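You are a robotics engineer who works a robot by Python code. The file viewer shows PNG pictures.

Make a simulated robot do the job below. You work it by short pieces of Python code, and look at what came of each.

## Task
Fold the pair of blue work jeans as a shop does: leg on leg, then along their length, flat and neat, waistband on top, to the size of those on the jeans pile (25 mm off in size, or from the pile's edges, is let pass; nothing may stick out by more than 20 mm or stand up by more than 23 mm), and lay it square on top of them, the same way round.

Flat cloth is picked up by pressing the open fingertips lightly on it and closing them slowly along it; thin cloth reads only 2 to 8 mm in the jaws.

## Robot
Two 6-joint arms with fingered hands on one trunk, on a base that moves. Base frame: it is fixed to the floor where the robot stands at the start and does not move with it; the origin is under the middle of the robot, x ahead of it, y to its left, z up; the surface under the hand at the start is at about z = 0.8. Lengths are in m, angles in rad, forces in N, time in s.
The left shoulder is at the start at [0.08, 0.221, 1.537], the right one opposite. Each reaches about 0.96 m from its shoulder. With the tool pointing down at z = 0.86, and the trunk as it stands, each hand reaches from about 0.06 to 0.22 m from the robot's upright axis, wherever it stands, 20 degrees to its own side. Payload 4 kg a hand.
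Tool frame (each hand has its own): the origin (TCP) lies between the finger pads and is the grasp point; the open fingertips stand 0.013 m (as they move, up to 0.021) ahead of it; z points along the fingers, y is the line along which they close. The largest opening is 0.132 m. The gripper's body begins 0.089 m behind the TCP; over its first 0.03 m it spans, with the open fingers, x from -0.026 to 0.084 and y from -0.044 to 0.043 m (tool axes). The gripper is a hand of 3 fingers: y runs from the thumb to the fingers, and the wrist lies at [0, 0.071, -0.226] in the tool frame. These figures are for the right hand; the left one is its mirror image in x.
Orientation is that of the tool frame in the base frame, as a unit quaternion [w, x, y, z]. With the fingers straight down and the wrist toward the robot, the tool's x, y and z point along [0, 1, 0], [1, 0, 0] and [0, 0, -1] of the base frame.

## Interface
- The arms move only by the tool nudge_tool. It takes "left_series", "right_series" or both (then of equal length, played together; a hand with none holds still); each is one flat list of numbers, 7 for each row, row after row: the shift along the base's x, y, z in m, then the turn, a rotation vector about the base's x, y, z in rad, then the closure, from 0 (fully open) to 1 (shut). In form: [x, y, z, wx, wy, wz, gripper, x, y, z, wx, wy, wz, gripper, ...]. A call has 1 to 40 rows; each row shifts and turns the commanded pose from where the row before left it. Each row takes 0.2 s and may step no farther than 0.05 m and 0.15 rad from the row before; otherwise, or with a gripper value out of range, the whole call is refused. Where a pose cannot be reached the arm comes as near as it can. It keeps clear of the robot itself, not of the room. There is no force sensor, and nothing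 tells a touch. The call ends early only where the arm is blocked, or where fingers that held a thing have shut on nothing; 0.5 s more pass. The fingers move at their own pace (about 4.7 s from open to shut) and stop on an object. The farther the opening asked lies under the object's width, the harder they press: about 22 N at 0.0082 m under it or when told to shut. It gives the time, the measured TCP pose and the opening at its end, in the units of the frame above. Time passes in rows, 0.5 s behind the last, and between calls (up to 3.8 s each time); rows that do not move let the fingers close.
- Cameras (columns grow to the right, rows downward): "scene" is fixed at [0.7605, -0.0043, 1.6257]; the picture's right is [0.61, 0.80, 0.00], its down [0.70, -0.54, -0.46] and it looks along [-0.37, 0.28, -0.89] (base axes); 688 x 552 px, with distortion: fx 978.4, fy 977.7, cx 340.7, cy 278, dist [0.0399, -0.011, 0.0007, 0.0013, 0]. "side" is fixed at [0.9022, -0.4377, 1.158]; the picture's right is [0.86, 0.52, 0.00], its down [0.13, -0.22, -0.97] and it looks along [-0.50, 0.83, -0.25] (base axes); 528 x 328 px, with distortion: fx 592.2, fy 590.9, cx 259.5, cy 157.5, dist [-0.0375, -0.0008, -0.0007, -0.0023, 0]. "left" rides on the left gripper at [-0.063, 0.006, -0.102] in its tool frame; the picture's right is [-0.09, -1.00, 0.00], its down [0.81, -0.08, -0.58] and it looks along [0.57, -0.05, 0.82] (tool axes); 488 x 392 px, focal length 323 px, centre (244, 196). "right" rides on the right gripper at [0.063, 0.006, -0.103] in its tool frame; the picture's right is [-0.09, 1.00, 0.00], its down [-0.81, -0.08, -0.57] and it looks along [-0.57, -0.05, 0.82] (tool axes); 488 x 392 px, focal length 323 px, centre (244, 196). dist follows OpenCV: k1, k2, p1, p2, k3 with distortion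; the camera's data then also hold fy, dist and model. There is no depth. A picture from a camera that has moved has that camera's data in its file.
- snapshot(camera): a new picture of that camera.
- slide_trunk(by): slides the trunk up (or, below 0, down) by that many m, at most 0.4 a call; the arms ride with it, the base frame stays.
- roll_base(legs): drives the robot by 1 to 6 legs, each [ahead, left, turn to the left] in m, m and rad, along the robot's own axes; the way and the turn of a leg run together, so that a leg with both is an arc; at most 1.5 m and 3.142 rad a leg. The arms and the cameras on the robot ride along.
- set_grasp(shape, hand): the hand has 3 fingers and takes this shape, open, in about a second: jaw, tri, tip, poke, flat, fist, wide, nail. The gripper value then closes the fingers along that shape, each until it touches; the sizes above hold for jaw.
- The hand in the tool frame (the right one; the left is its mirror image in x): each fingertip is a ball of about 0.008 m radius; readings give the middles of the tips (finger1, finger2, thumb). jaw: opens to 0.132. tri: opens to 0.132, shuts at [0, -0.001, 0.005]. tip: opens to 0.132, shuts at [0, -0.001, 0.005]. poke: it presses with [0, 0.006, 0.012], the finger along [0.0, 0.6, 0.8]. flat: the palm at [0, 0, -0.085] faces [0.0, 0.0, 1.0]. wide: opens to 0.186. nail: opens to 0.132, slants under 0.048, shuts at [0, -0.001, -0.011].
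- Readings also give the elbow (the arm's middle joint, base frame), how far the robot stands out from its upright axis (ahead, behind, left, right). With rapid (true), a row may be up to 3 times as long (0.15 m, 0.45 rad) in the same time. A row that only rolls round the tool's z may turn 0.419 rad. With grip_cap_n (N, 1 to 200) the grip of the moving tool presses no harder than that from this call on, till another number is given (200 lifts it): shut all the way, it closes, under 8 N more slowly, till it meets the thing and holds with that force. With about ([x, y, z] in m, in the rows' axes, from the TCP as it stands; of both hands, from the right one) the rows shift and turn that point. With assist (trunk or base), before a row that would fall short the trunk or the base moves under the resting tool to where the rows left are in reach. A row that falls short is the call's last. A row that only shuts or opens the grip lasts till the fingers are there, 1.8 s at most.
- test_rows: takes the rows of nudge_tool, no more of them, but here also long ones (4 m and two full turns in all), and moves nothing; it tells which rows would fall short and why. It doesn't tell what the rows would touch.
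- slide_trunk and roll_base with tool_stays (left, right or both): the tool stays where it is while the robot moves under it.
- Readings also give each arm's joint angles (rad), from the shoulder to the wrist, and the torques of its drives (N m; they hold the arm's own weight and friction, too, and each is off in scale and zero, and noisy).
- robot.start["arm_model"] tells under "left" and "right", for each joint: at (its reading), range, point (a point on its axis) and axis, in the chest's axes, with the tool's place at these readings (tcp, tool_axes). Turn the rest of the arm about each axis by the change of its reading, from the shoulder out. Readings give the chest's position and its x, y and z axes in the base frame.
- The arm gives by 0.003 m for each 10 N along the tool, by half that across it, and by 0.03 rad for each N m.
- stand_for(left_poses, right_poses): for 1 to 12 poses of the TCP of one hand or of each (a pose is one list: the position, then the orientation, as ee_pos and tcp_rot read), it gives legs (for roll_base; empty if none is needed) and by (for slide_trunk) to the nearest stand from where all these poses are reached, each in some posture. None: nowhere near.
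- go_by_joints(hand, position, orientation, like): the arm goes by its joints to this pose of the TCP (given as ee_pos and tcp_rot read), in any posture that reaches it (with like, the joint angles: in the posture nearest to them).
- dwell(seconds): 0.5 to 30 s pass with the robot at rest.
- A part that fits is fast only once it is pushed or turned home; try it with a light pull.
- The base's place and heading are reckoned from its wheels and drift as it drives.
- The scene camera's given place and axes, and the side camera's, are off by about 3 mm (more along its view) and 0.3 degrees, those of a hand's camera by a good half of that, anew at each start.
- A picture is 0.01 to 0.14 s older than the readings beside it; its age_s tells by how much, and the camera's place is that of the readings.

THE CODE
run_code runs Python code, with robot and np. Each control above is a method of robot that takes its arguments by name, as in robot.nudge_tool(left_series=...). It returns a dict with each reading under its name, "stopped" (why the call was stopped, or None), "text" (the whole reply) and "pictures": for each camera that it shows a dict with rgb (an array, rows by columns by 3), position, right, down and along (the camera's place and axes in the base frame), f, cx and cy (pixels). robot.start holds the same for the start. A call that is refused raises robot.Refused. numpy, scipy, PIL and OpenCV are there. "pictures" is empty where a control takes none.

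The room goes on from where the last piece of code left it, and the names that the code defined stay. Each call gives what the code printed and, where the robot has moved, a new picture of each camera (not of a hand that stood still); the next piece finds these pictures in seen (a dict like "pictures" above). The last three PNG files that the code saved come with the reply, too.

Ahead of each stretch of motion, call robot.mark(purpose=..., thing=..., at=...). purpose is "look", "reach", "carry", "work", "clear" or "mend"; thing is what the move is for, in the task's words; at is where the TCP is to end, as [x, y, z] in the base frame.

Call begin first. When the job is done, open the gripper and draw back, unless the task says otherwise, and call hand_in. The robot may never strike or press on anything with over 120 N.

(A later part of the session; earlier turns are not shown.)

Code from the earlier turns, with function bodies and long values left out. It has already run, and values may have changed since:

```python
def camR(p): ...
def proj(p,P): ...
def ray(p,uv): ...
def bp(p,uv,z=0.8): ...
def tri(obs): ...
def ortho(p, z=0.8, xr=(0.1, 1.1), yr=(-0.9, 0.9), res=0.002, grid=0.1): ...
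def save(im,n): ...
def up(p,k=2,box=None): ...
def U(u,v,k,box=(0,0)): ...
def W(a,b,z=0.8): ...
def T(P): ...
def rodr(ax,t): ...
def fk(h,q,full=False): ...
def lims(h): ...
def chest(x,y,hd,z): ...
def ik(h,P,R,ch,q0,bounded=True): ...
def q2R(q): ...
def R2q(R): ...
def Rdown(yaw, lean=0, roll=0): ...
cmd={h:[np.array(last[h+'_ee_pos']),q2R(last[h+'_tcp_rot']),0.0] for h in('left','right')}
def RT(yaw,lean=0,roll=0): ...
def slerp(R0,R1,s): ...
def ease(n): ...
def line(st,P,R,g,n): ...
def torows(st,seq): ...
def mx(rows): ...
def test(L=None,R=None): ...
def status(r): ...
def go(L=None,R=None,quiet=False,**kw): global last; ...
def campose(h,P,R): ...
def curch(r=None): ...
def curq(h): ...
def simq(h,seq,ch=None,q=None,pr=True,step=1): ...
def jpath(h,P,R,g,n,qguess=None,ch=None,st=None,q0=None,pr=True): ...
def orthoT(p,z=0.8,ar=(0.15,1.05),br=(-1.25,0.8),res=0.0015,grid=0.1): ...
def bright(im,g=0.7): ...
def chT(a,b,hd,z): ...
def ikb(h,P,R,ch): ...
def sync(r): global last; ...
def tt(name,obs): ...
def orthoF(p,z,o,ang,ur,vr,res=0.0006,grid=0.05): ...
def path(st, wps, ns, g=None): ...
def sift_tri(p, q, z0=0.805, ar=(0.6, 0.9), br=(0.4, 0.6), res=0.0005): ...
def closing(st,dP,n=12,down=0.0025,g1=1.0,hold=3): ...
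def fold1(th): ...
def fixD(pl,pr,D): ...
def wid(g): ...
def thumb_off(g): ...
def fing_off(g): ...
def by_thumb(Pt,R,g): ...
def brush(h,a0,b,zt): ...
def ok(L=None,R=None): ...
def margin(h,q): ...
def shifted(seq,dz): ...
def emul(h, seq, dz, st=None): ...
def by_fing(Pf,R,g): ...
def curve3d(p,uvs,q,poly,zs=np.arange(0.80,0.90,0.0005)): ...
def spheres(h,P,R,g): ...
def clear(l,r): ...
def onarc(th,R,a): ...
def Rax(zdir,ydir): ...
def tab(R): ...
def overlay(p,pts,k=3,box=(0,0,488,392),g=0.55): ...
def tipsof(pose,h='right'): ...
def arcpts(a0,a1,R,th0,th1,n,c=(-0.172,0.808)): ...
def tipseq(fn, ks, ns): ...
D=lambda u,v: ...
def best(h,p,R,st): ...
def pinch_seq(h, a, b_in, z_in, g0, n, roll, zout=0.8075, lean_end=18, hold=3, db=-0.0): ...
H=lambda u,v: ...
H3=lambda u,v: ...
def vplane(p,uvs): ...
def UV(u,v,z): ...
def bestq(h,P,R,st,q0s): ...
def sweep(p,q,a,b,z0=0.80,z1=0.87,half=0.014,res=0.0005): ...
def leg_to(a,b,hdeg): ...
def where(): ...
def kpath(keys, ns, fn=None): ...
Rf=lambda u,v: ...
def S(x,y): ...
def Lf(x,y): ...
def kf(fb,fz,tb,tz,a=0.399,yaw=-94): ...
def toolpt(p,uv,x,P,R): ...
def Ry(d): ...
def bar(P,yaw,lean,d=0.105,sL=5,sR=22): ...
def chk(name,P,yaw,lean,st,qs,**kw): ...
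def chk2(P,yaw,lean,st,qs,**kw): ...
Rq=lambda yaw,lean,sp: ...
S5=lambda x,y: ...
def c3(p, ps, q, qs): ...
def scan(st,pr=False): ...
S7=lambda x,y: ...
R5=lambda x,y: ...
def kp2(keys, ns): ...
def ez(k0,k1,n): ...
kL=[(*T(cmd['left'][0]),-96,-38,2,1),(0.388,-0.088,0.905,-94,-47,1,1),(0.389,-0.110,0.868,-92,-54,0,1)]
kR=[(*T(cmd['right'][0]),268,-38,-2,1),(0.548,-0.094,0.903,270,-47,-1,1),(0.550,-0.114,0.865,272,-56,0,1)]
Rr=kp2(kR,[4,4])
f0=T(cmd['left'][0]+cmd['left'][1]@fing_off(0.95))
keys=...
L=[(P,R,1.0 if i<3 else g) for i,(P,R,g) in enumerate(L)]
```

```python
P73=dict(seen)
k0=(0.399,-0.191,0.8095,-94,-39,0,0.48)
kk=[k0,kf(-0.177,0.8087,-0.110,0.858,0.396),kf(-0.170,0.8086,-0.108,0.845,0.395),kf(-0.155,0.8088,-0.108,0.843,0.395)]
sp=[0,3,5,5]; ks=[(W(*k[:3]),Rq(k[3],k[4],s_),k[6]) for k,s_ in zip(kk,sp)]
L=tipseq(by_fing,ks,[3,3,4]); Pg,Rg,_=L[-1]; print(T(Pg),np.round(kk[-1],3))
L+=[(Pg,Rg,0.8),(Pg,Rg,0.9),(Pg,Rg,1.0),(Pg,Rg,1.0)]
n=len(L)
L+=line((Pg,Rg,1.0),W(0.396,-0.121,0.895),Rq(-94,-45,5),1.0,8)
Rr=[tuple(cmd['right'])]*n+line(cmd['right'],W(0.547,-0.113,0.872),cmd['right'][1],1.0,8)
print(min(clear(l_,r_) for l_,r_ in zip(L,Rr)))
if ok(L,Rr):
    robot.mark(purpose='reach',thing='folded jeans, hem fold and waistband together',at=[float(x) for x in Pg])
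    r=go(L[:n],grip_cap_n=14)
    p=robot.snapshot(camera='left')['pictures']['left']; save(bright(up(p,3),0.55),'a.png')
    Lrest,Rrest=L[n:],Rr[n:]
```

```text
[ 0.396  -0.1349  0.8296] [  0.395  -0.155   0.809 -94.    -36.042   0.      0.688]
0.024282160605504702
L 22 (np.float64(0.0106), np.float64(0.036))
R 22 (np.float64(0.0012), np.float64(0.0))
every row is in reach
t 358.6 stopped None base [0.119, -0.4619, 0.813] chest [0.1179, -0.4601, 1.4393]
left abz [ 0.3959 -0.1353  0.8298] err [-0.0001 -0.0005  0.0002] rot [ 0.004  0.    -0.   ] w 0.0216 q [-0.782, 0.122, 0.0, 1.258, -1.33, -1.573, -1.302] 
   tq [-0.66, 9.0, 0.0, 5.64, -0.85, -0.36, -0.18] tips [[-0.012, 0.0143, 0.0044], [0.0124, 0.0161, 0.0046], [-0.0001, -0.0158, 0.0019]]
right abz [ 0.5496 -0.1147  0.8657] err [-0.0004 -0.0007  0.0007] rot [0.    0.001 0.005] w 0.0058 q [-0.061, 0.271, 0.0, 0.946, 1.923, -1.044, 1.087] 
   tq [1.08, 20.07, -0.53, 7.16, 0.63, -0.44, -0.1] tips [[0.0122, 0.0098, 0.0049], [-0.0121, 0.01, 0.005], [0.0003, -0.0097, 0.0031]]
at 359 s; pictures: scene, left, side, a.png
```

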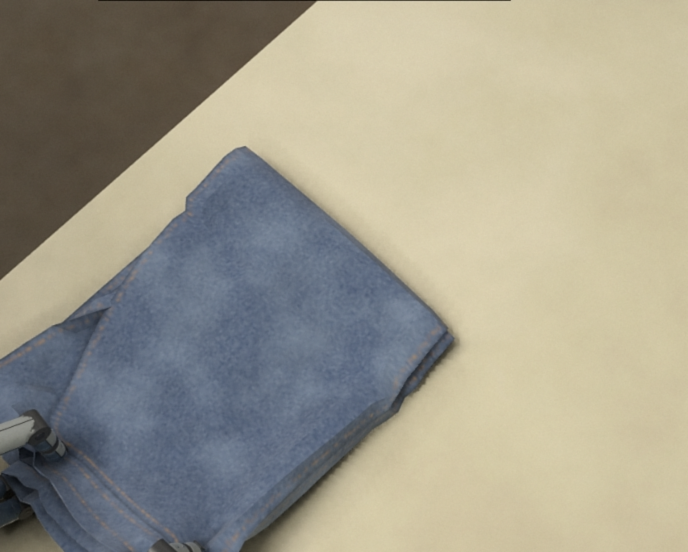

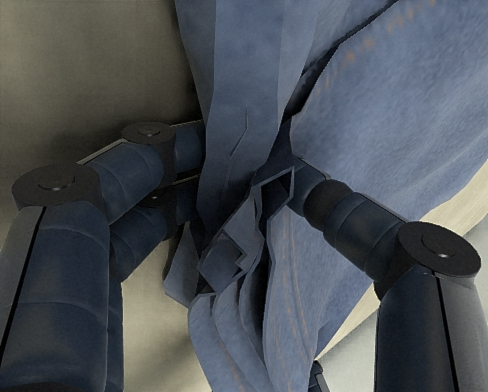

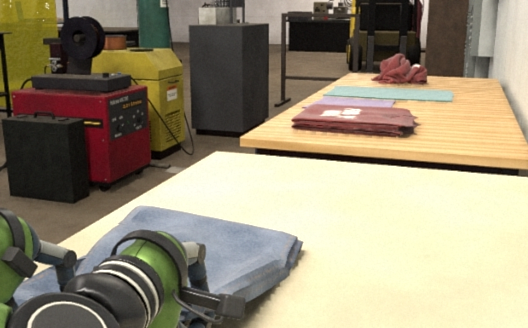

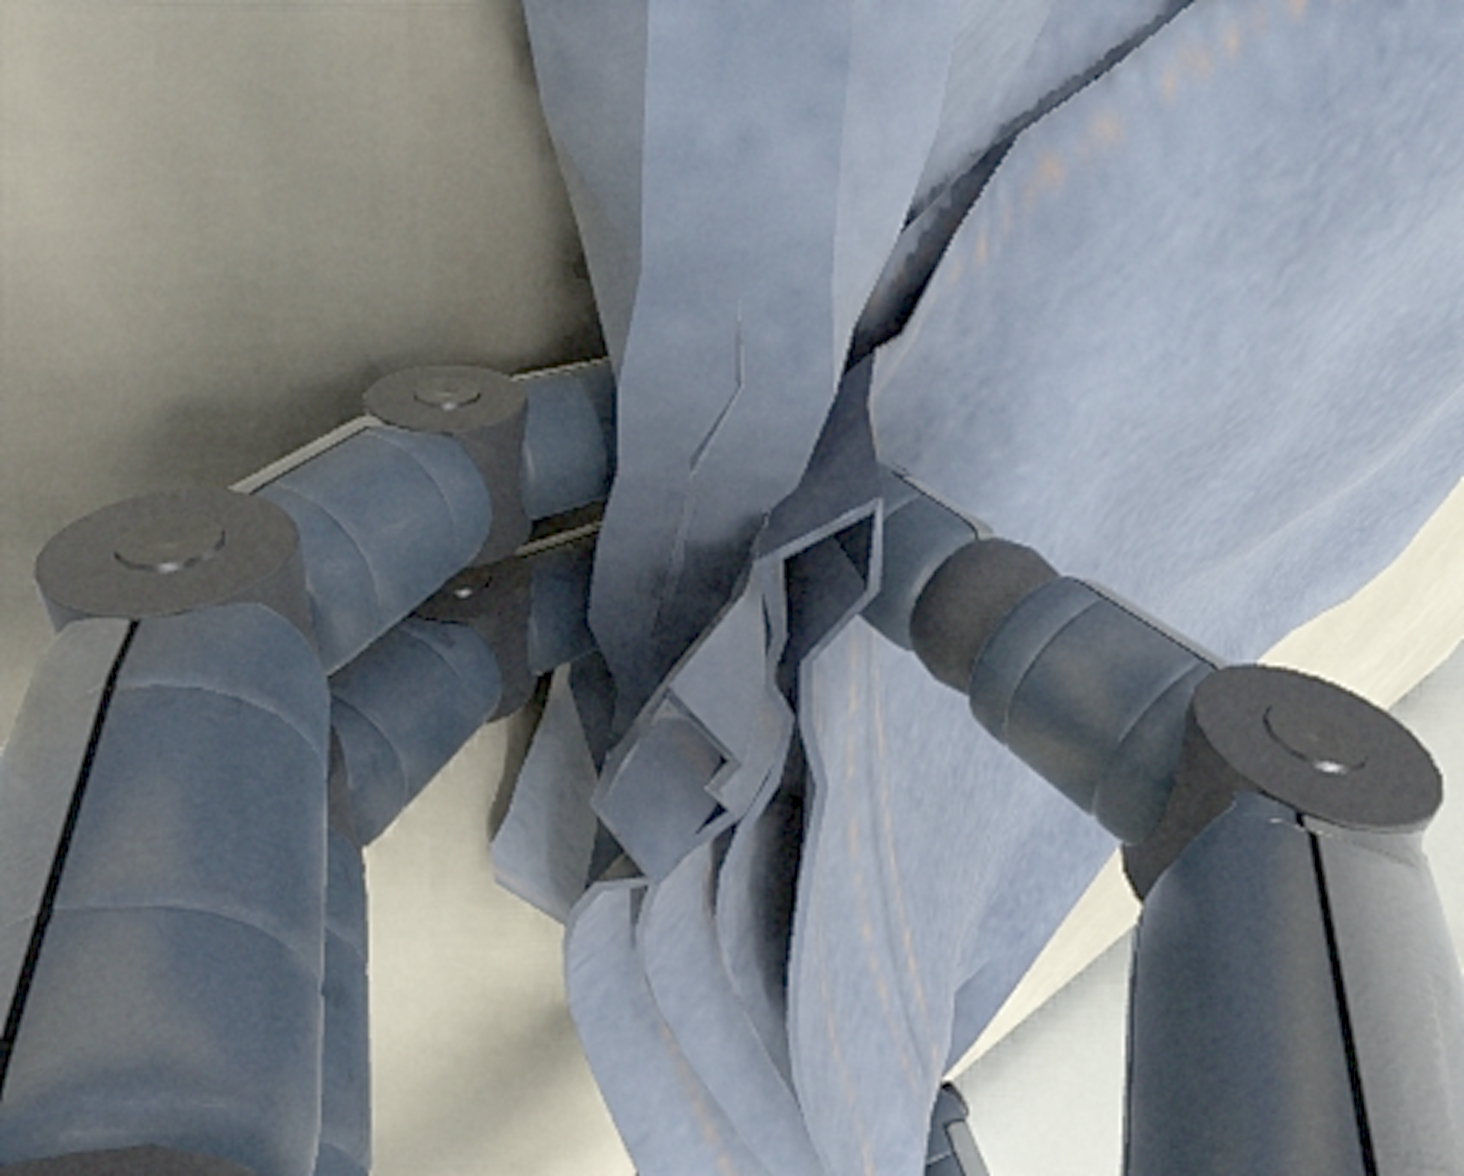

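```python
L=line(cmd['left'],W(0.396,-0.119,0.905),Rq(-94,-46,5),1.0,8)
Rr=line(cmd['right'],W(0.546,-0.110,0.885),cmd['right'][1],1.0,8)
if ok(L,Rr):
    robot.mark(purpose='carry',thing='folded jeans, raise the waistband end',at=[float(x) for x in L[-1][0]])
    r=go(L,Rr)
    for h,n in (('left','a.png'),('right','b.png')):
        p=robot.snapshot(camera=h)['pictures'][h]; save(bright(up(p,3),0.55),n)
    p=robot.snapshot(camera='side')['pictures']['side']; save(bright(up(p,5,(0,190,280,328)),0.6),'c.png')
```

```text
L 8 (np.float64(0.0122), np.float64(0.027))
R 8 (np.float64(0.0033), np.float64(0.0))
every row is in reach
t 360.8 stopped None base [0.119, -0.4619, 0.813] chest [0.1181, -0.4598, 1.4393]
left abz [ 0.3955 -0.1192  0.9043] err [-0.0005 -0.0002 -0.0007] rot [-0.001  0.005 -0.002] w 0.0198 q [-0.794, 0.091, 0.0, 1.421, -1.501, -1.625, -1.447] 
   tq [-0.62, 10.79, 0.01, 6.94, -1.65, -0.14, -0.16] tips [[-0.012, 0.0143, 0.0044], [0.0118, 0.0153, 0.005], [-0.0001, -0.0148, 0.0018]]
right abz [ 0.5452 -0.1108  0.8861] err [-0.0008 -0.0008  0.0011] rot [0.    0.003 0.006] w 0.0058 q [-0.073, 0.236, 0.0, 1.063, 1.883, -1.005, 1.171] 
   tq [0.42, 19.77, -0.15, 7.5, 0.69, -0.45, -0.02] tips [[0.0122, 0.0098, 0.0049], [-0.0121, 0.01, 0.005], [0.0003, -0.0097, 0.0031]]
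at 361 s; pictures: scene, right, left, side, a.png, b.png, c.png
```

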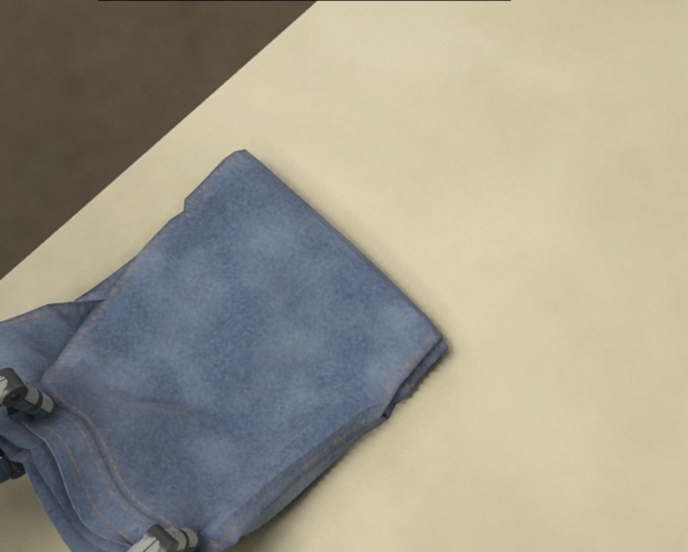

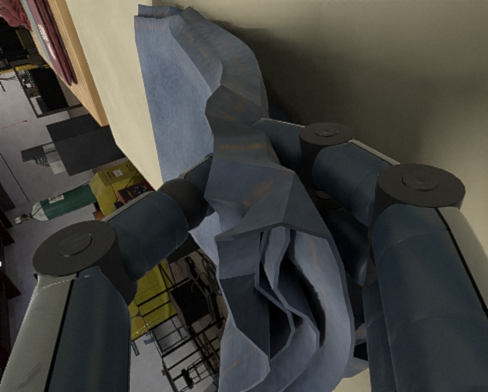

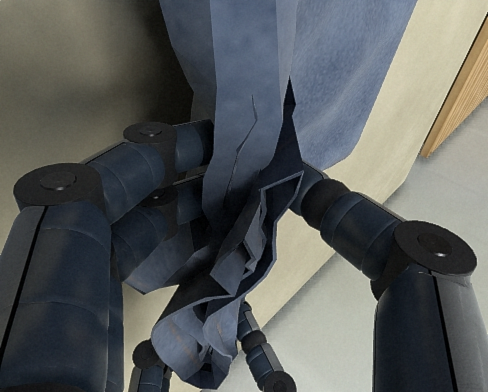

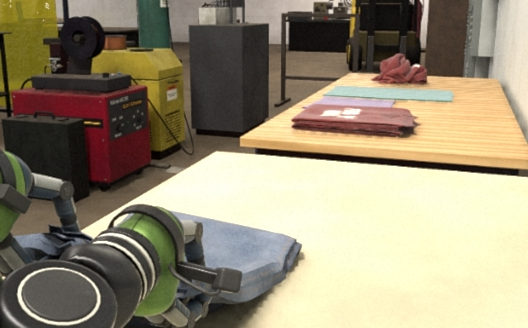

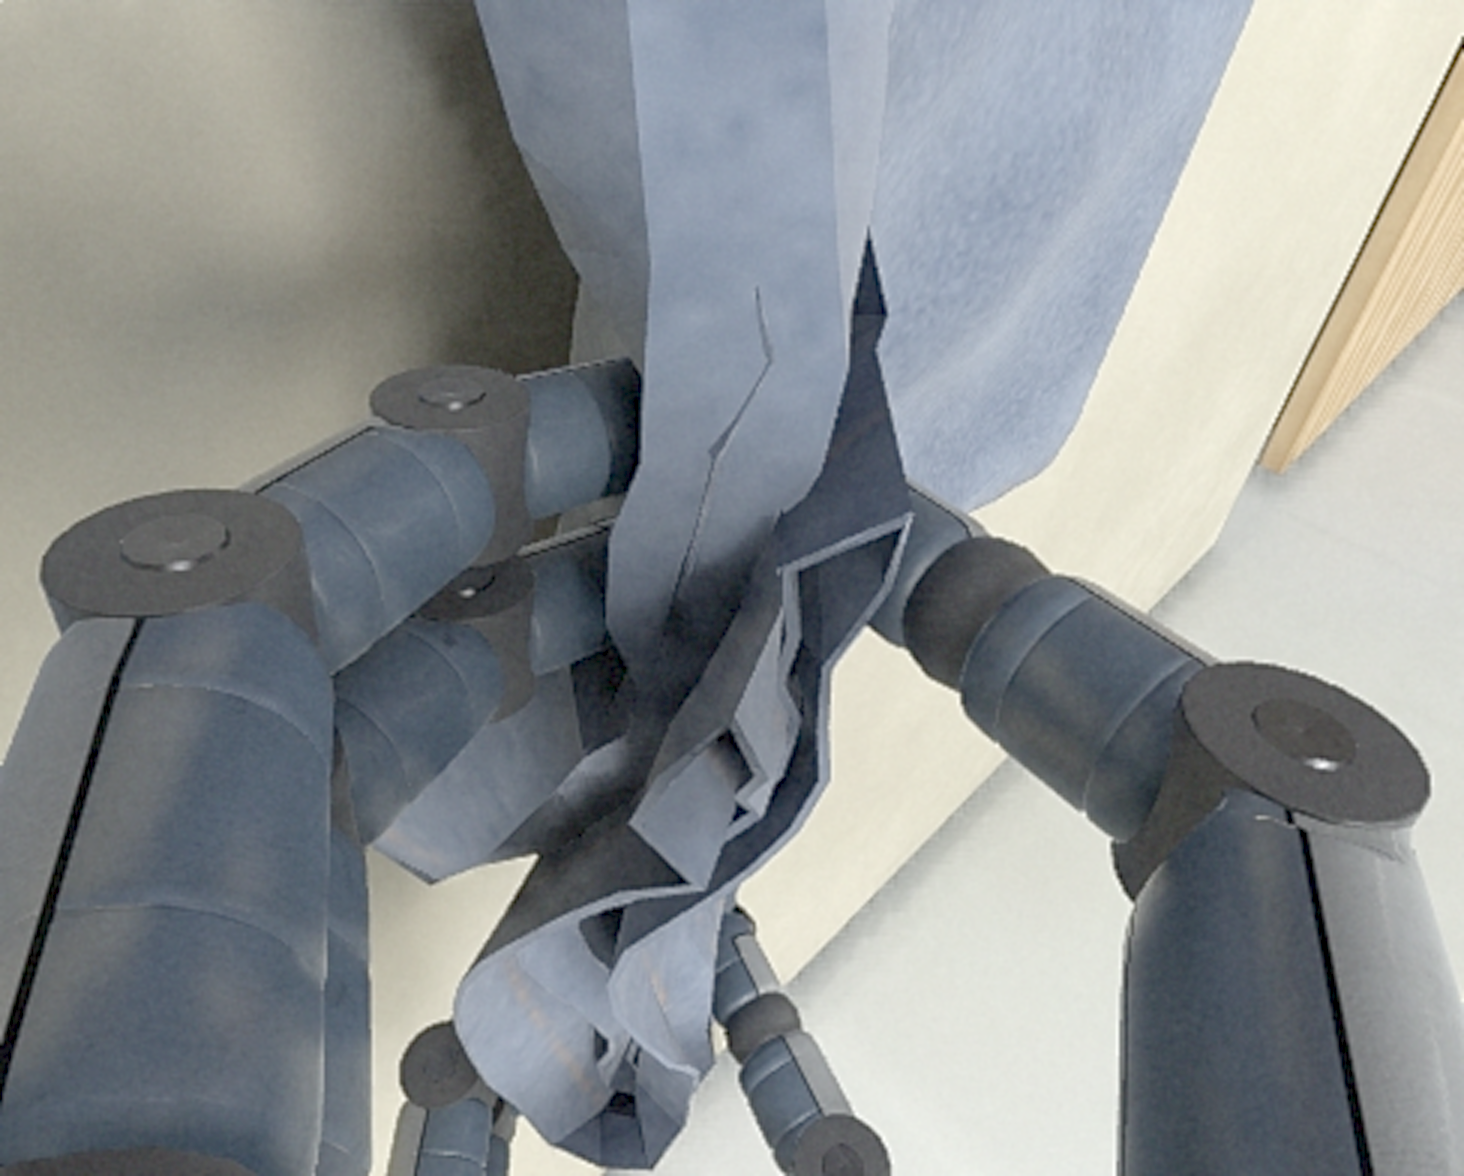

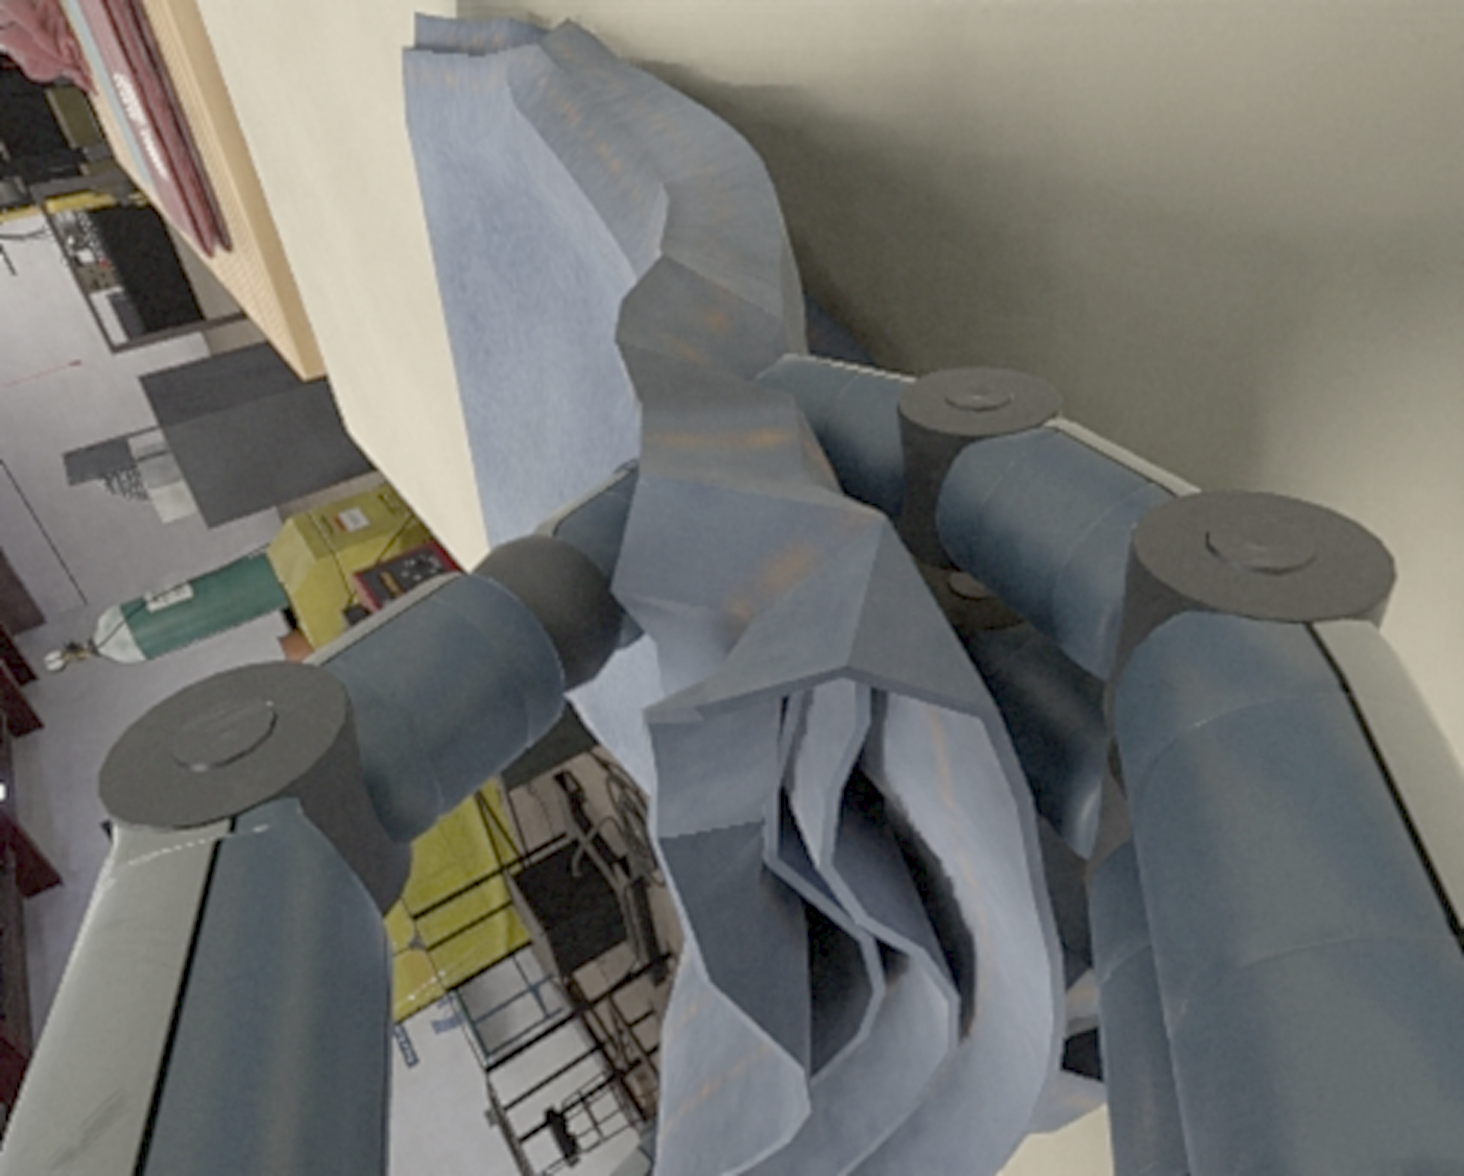

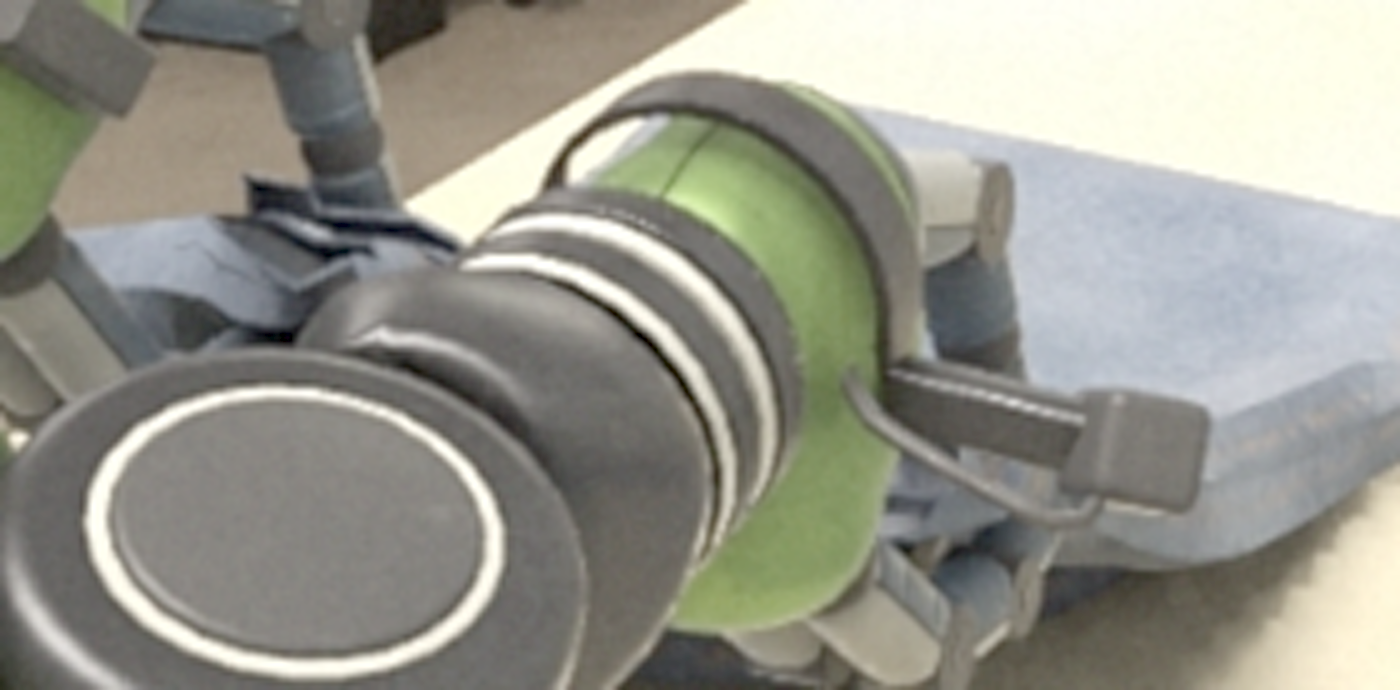

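```python
P74=dict(seen); l,r,s=P74['left'],P74['right'],P74['scene']
for z in (0.81,0.82,0.83,0.84,0.85,0.86): 
    X=bp(l,Lf(432,883),z)[0]; X2=bp(l,Lf(368,848),z)[0]; X3=bp(l,Lf(535,855),z)[0]
    print(z,T(X),(proj(r,X)[0]*3).round(),T(X2),(proj(r,X2)[0]*3).round(),T(X3),(proj(r,X3)[0]*3).round())
save(bright(up(r,8,(300,290,420,392)),0.45),'a.png')
save(bright(orthoT(s,z=0.825,ar=(0.22,0.65),br=(-0.25,0.25),res=0.0005,grid=0.05),0.8),'b.png')
```

```text
0.81 [ 0.5747 -0.1361  0.81  ] [1348.  186.] [ 0.5423 -0.1488  0.81  ] [1368.  462.] [ 0.5979 -0.1022  0.81  ] [1144.  -50.]
0.82 [ 0.5585 -0.1393  0.82  ] [1288.  345.] [ 0.5281 -0.1512  0.82  ] [1310.  587.] [ 0.5802 -0.1076  0.82  ] [1105.  119.]
0.83 [ 0.5423 -0.1425  0.83  ] [1230.  496.] [ 0.5139 -0.1537  0.83  ] [1255.  706.] [ 0.5625 -0.113   0.83  ] [1067.  280.]
0.84 [ 0.526  -0.1458  0.84  ] [1176.  638.] [ 0.4997 -0.1561  0.84  ] [1202.  820.] [ 0.5448 -0.1183  0.84  ] [1031.  434.]
0.85 [ 0.5098 -0.149   0.85  ] [1125.  773.] [ 0.4856 -0.1585  0.85  ] [1151.  929.] [ 0.5272 -0.1237  0.85  ] [996. 582.]
0.86 [ 0.4936 -0.1523  0.86  ] [1076.  901.] [ 0.4714 -0.161   0.86  ] [1102. 1035.] [ 0.5095 -0.1291  0.86  ] [963. 724.]
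at 361 s; pictures: a.png, b.png
```

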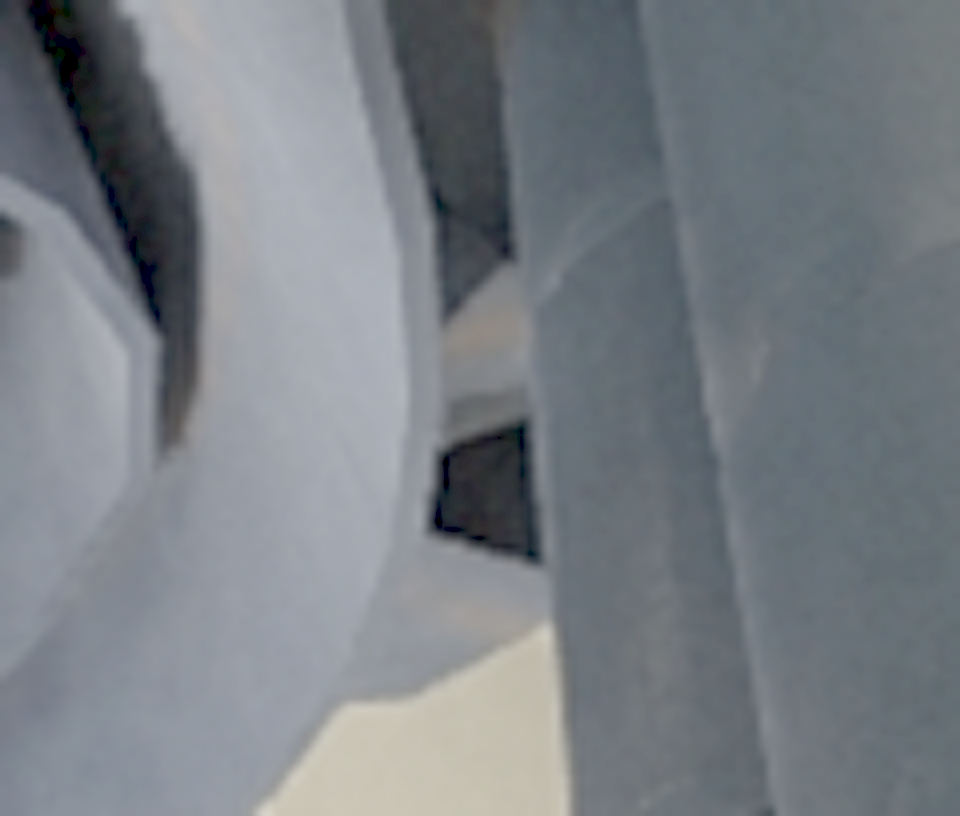

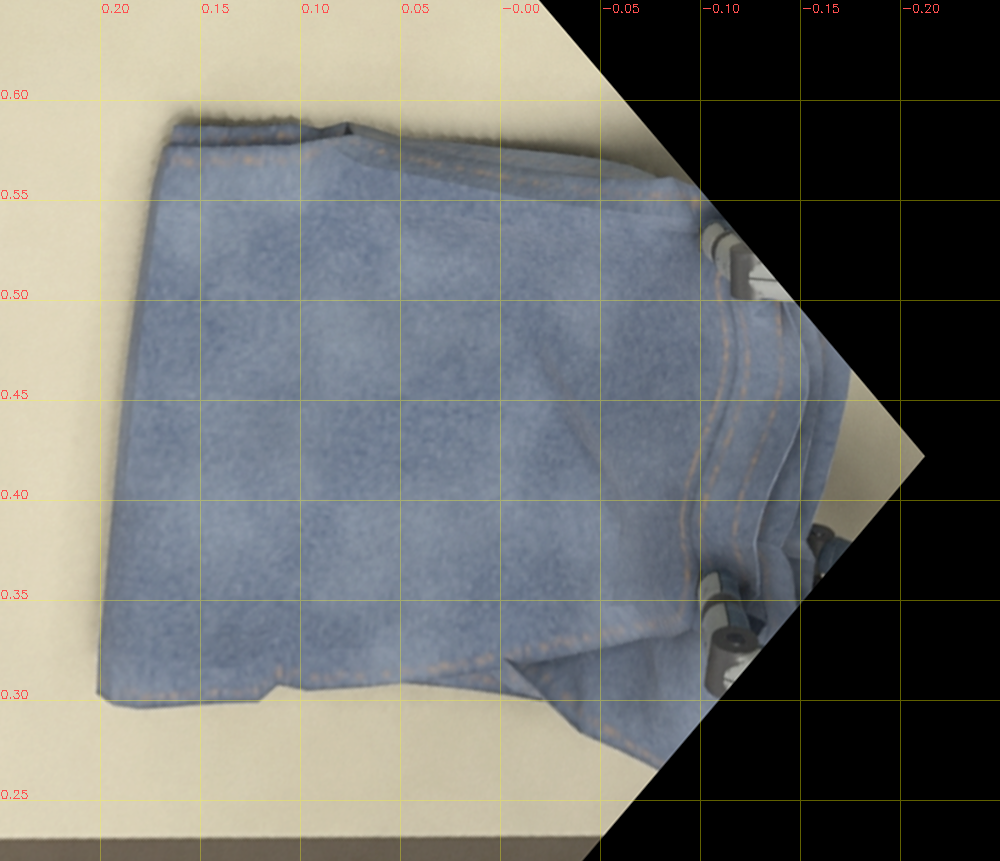

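```python
st=cmd['right']; f0=st[0]+st[1]@fing_off(0.95)
ks=[(f0,st[1],0.95),(W(0.544,-0.122,0.860),Rq(272,-56,0),0.70),(W(0.537,-0.165,0.830),Rq(272,-57,-6),0.48),(W(0.508,-0.178,0.813),Rq(271,-58,-14),0.31),(W(0.468,-0.166,0.813),Rq(270,-58,-22),0.16)]
Rr=tipseq(by_fing,ks,[6,5,4,4])
fin=by_fing(W(0.463,-0.105,0.820),Rq(270,-58,-23),0.16); fin2=(W(0.478,-0.092,0.885),Rq(270,-60,-23),0.85)
print([round(clear(cmd['left'],x),3) for x in Rr+[fin,fin2]])
_=simq('right',Rr+[fin,fin2],step=4)
if ok(None,Rr):
    robot.mark(purpose='reach',thing='folded jeans, all layers at the hem fold',at=[float(x) for x in Rr[-1][0]])
    go(None,Rr)
    p=robot.snapshot(camera='right')['pictures']['right']; save(overlay(p,tipsof(cmd['right']),3),'a.png')
    p=robot.snapshot(camera='left')['pictures']['left']; save(overlay(p,tipsof(cmd['right']),3),'b.png')
```

```text
[np.float64(0.042), np.float64(0.041), np.float64(0.041), np.float64(0.04), np.float64(0.04), np.float64(0.04), np.float64(0.043), np.float64(0.047), np.float64(0.053), np.float64(0.059), np.float64(0.065), np.float64(0.069), np.float64(0.07), np.float64(0.07), np.float64(0.066), np.float64(0.061), np.float64(0.055), np.float64(0.048), np.float64(0.04), np.float64(0.028), np.float64(0.03)]
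0 [-0.08  0.25  1.05  1.88 -0.99  1.17] 0.0000
4 [-0.08  0.24  1.06  1.88 -0.99  1.17] 0.0000
8 [-0.03  0.24  1.01  1.87 -1.1   1.19] 0.0000
12 [ 0.02  0.26  0.93  1.86 -1.25  1.21] 0.0000
16 [-0.01  0.27  0.91  1.86 -1.31  1.28] 0.0000
20 [-0.11  0.4   0.73  1.93 -1.31  1.25] 0.0000
R 19 (np.float64(0.0126), np.float64(0.032))
every row is in reach
t 365.4 stopped None base [0.119, -0.4619, 0.813] chest [0.1179, -0.4598, 1.4393]
left abz [ 0.3954 -0.1192  0.9048] err [-0.0006 -0.0002 -0.0002] rot [-0.001  0.003 -0.002] w 0.0198 q [-0.794, 0.089, 0.0, 1.422, -1.501, -1.627, -1.447] 
   tq [-1.12, 10.47, -0.19, 7.19, -1.58, -0.19, -0.09] tips [[-0.012, 0.0143, 0.0044], [0.0118, 0.0153, 0.005], [-0.0001, -0.0148, 0.0018]]
right abz [ 0.4684 -0.137   0.8703] err [-0.0015 -0.0007  0.0011] rot [ 0.006 -0.    -0.002] w 0.1127 q [-0.049, 0.255, 0.0, 0.929, 1.873, -1.321, 1.312] 
   tq [-0.38, 19.73, -0.42, 5.3, 0.72, -0.43, -0.02] tips [[0.0117, 0.0631, 0.0052], [-0.0119, 0.0641, 0.006], [0.0004, -0.0653, 0.0041]]
at 365 s; pictures: scene, right, side, a.png, b.png
```

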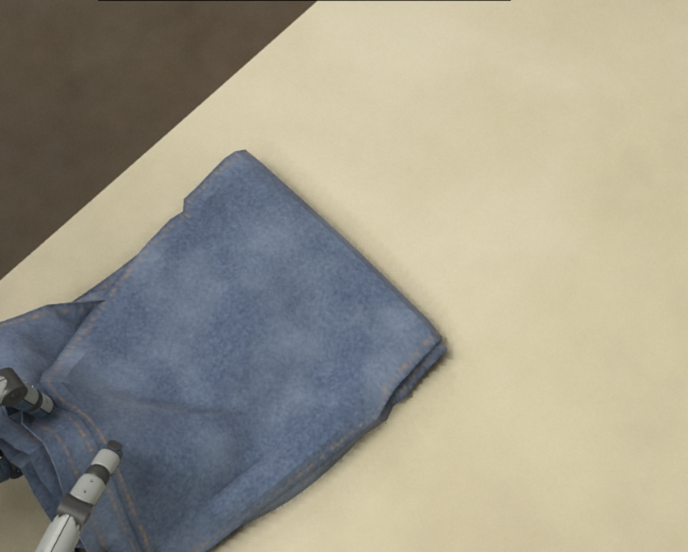

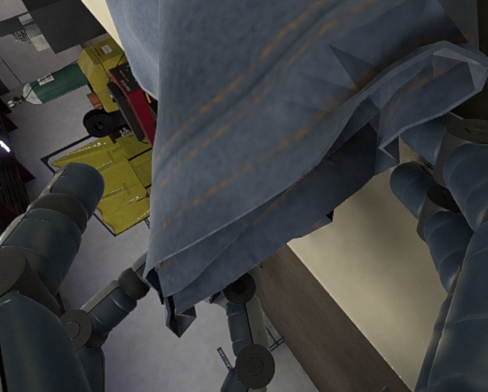

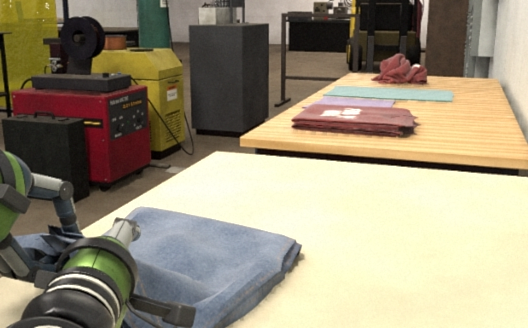

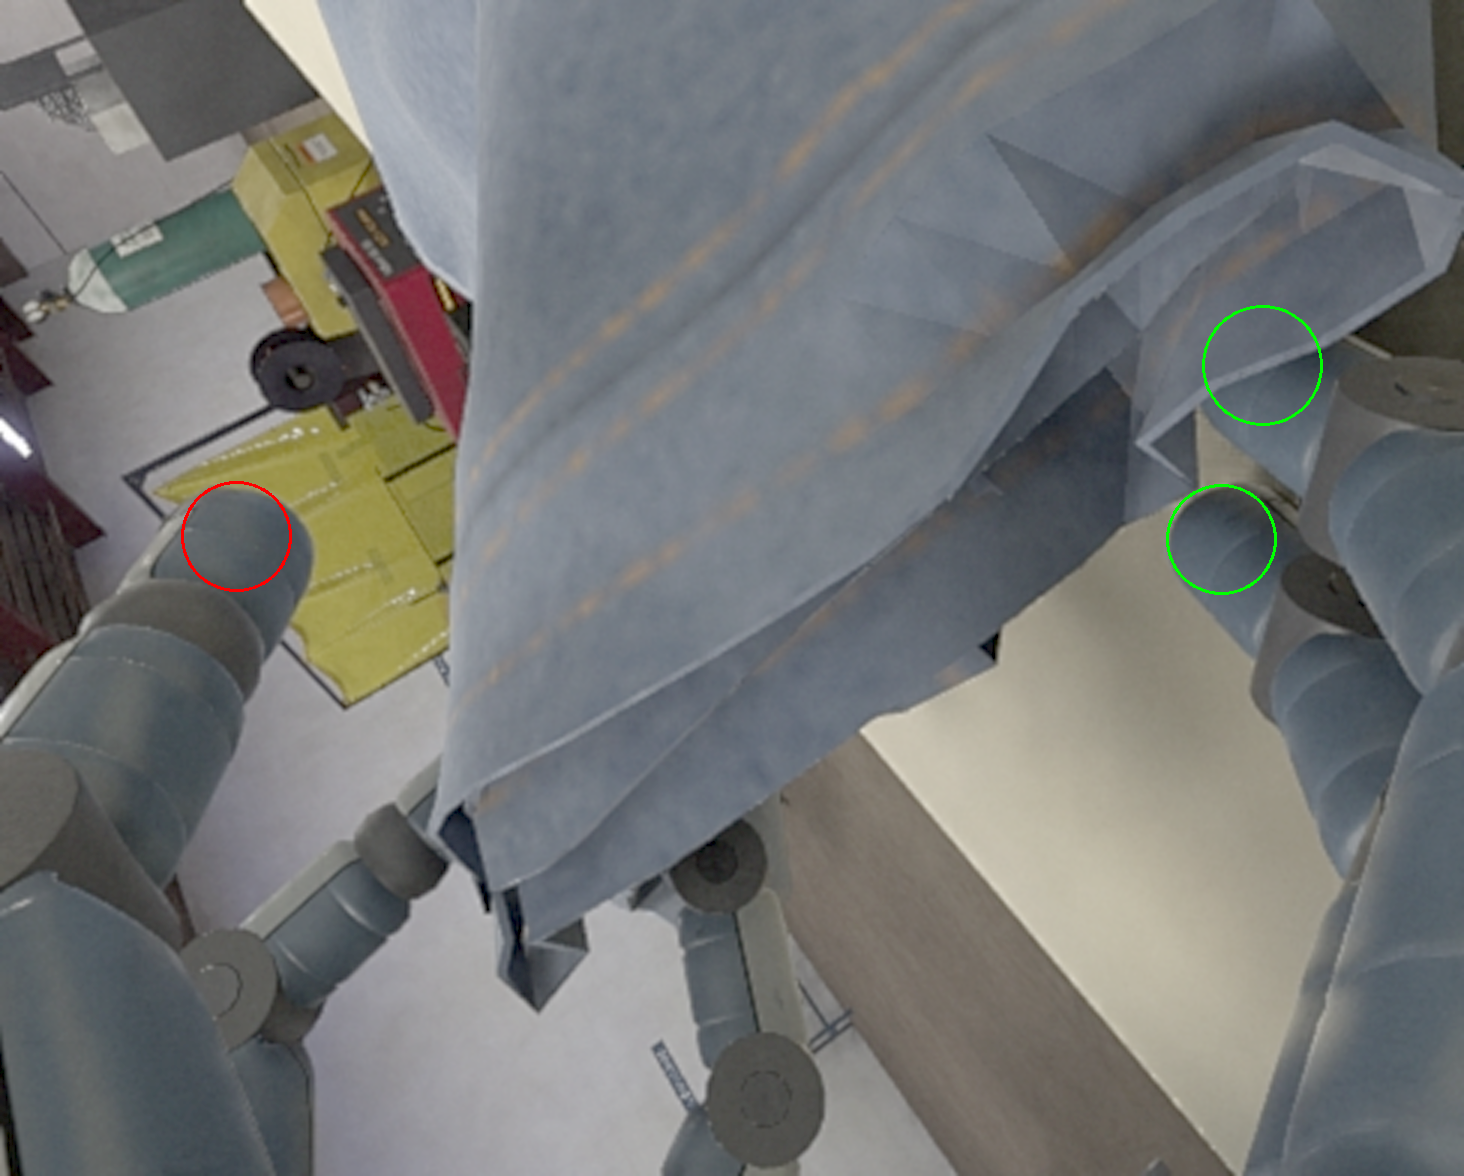

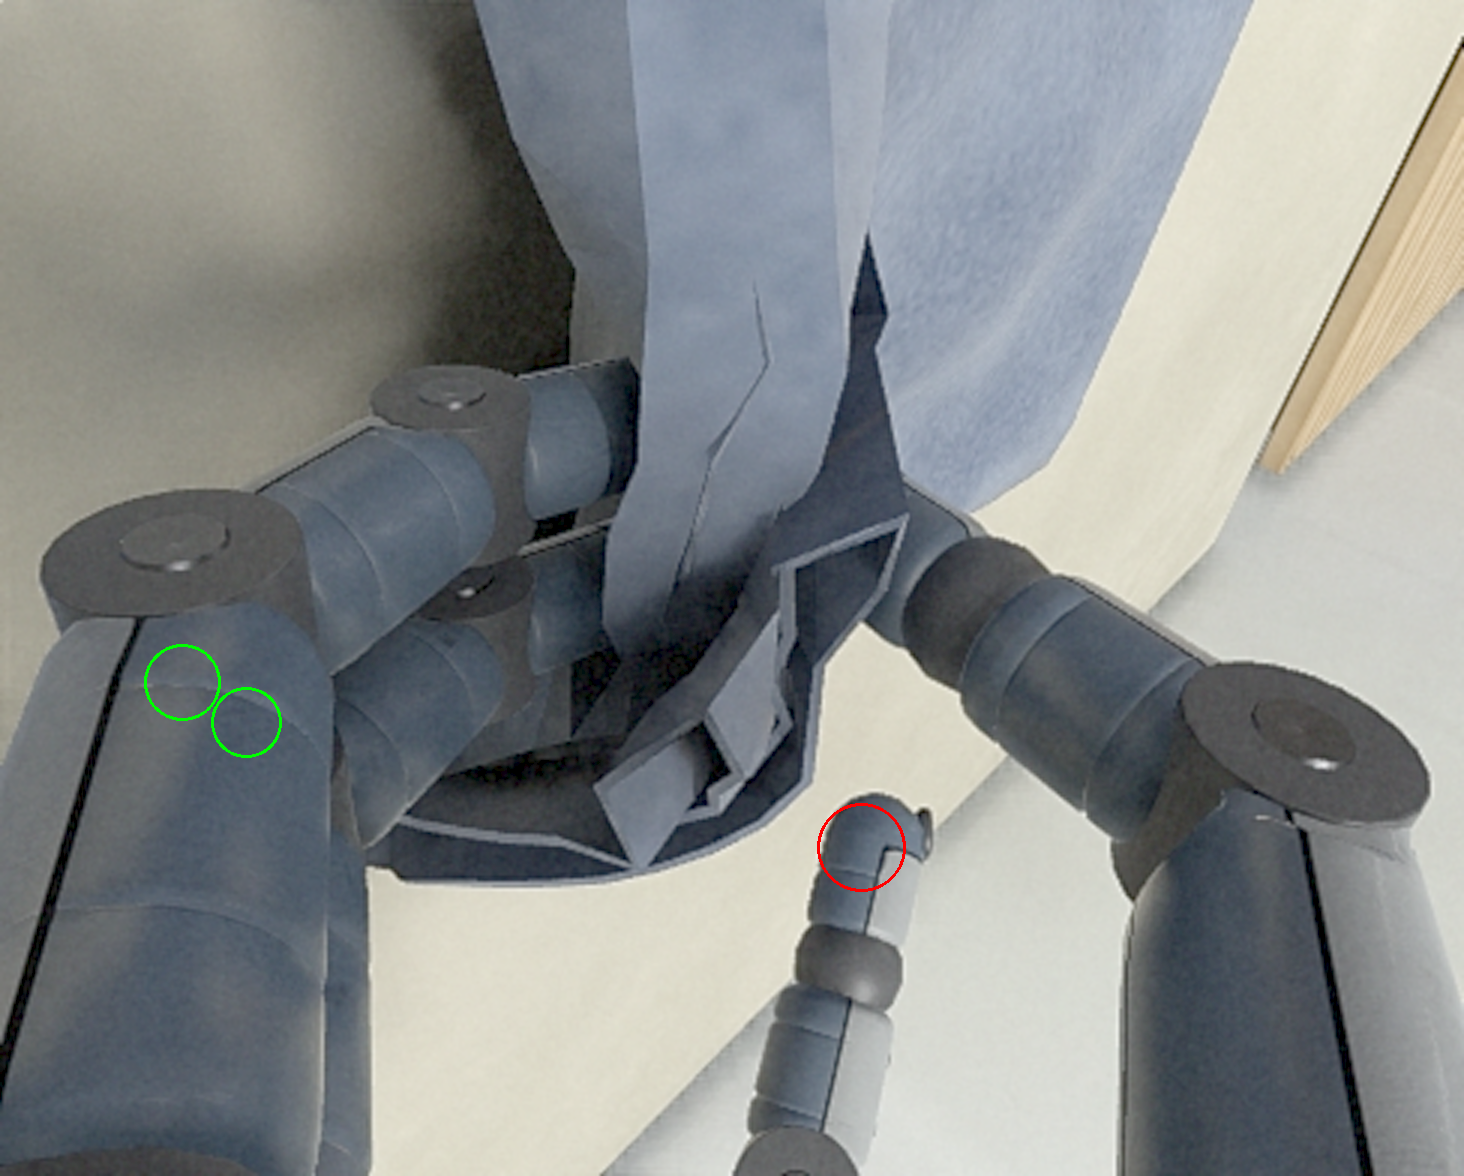

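```python
P75=dict(seen); r=P75['right']; s=P75['scene']
print(T(np.array(r['position'])))
for nm,uv in [('hem corner',Lf(997,660)),('inner edge kink',Lf(1125,525)),('top corner',Lf(1440,270)),('kink',Lf(1140,443)),('edge',Lf(870,722))]:
    o=np.array(r['position']); d=bp(r,uv,0.8)[0]-o; d/=np.linalg.norm(d)
    print(nm,[T(o+d*t).round(3) for t in (0.08,0.095,0.11,0.125,0.14)])
S5=lambda x,y:((x+.5)/5-.5,340+(y+.5)/5-.5)
save(bright(up(s,5,(0,340,280,552)),0.6),'a.png')
save(bright(up(P75['side'],6,(0,190,230,328)),0.6),'b.png')
save(bright(up(r,6,(270,0,488,240)),0.42),'c.png')
```

```text
[ 0.5646 -0.2012  0.9019]
hem corner [array([ 0.495, -0.179,  0.869]), array([ 0.482, -0.175,  0.863]), array([ 0.469, -0.17 ,  0.856]), array([ 0.456, -0.166,  0.85 ]), array([ 0.443, -0.162,  0.844])]
inner edge kink [array([ 0.503, -0.178,  0.857]), array([ 0.491, -0.174,  0.848]), array([ 0.48 , -0.169,  0.84 ]), array([ 0.468, -0.165,  0.831]), array([ 0.456, -0.161,  0.823])]
top corner [array([ 0.52 , -0.182,  0.839]), array([ 0.511, -0.178,  0.827]), array([ 0.503, -0.174,  0.815]), array([ 0.494, -0.171,  0.803]), array([ 0.486, -0.167,  0.791])]
kink [array([ 0.507, -0.175,  0.853]), array([ 0.496, -0.17 ,  0.844]), array([ 0.485, -0.165,  0.835]), array([ 0.474, -0.16 ,  0.826]), array([ 0.463, -0.155,  0.817])]
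edge [array([ 0.492, -0.176,  0.879]), array([ 0.479, -0.171,  0.875]), array([ 0.465, -0.167,  0.871]), array([ 0.451, -0.162,  0.866]), array([ 0.438, -0.157,  0.862])]
at 365 s; pictures: a.png, b.png, c.png
```

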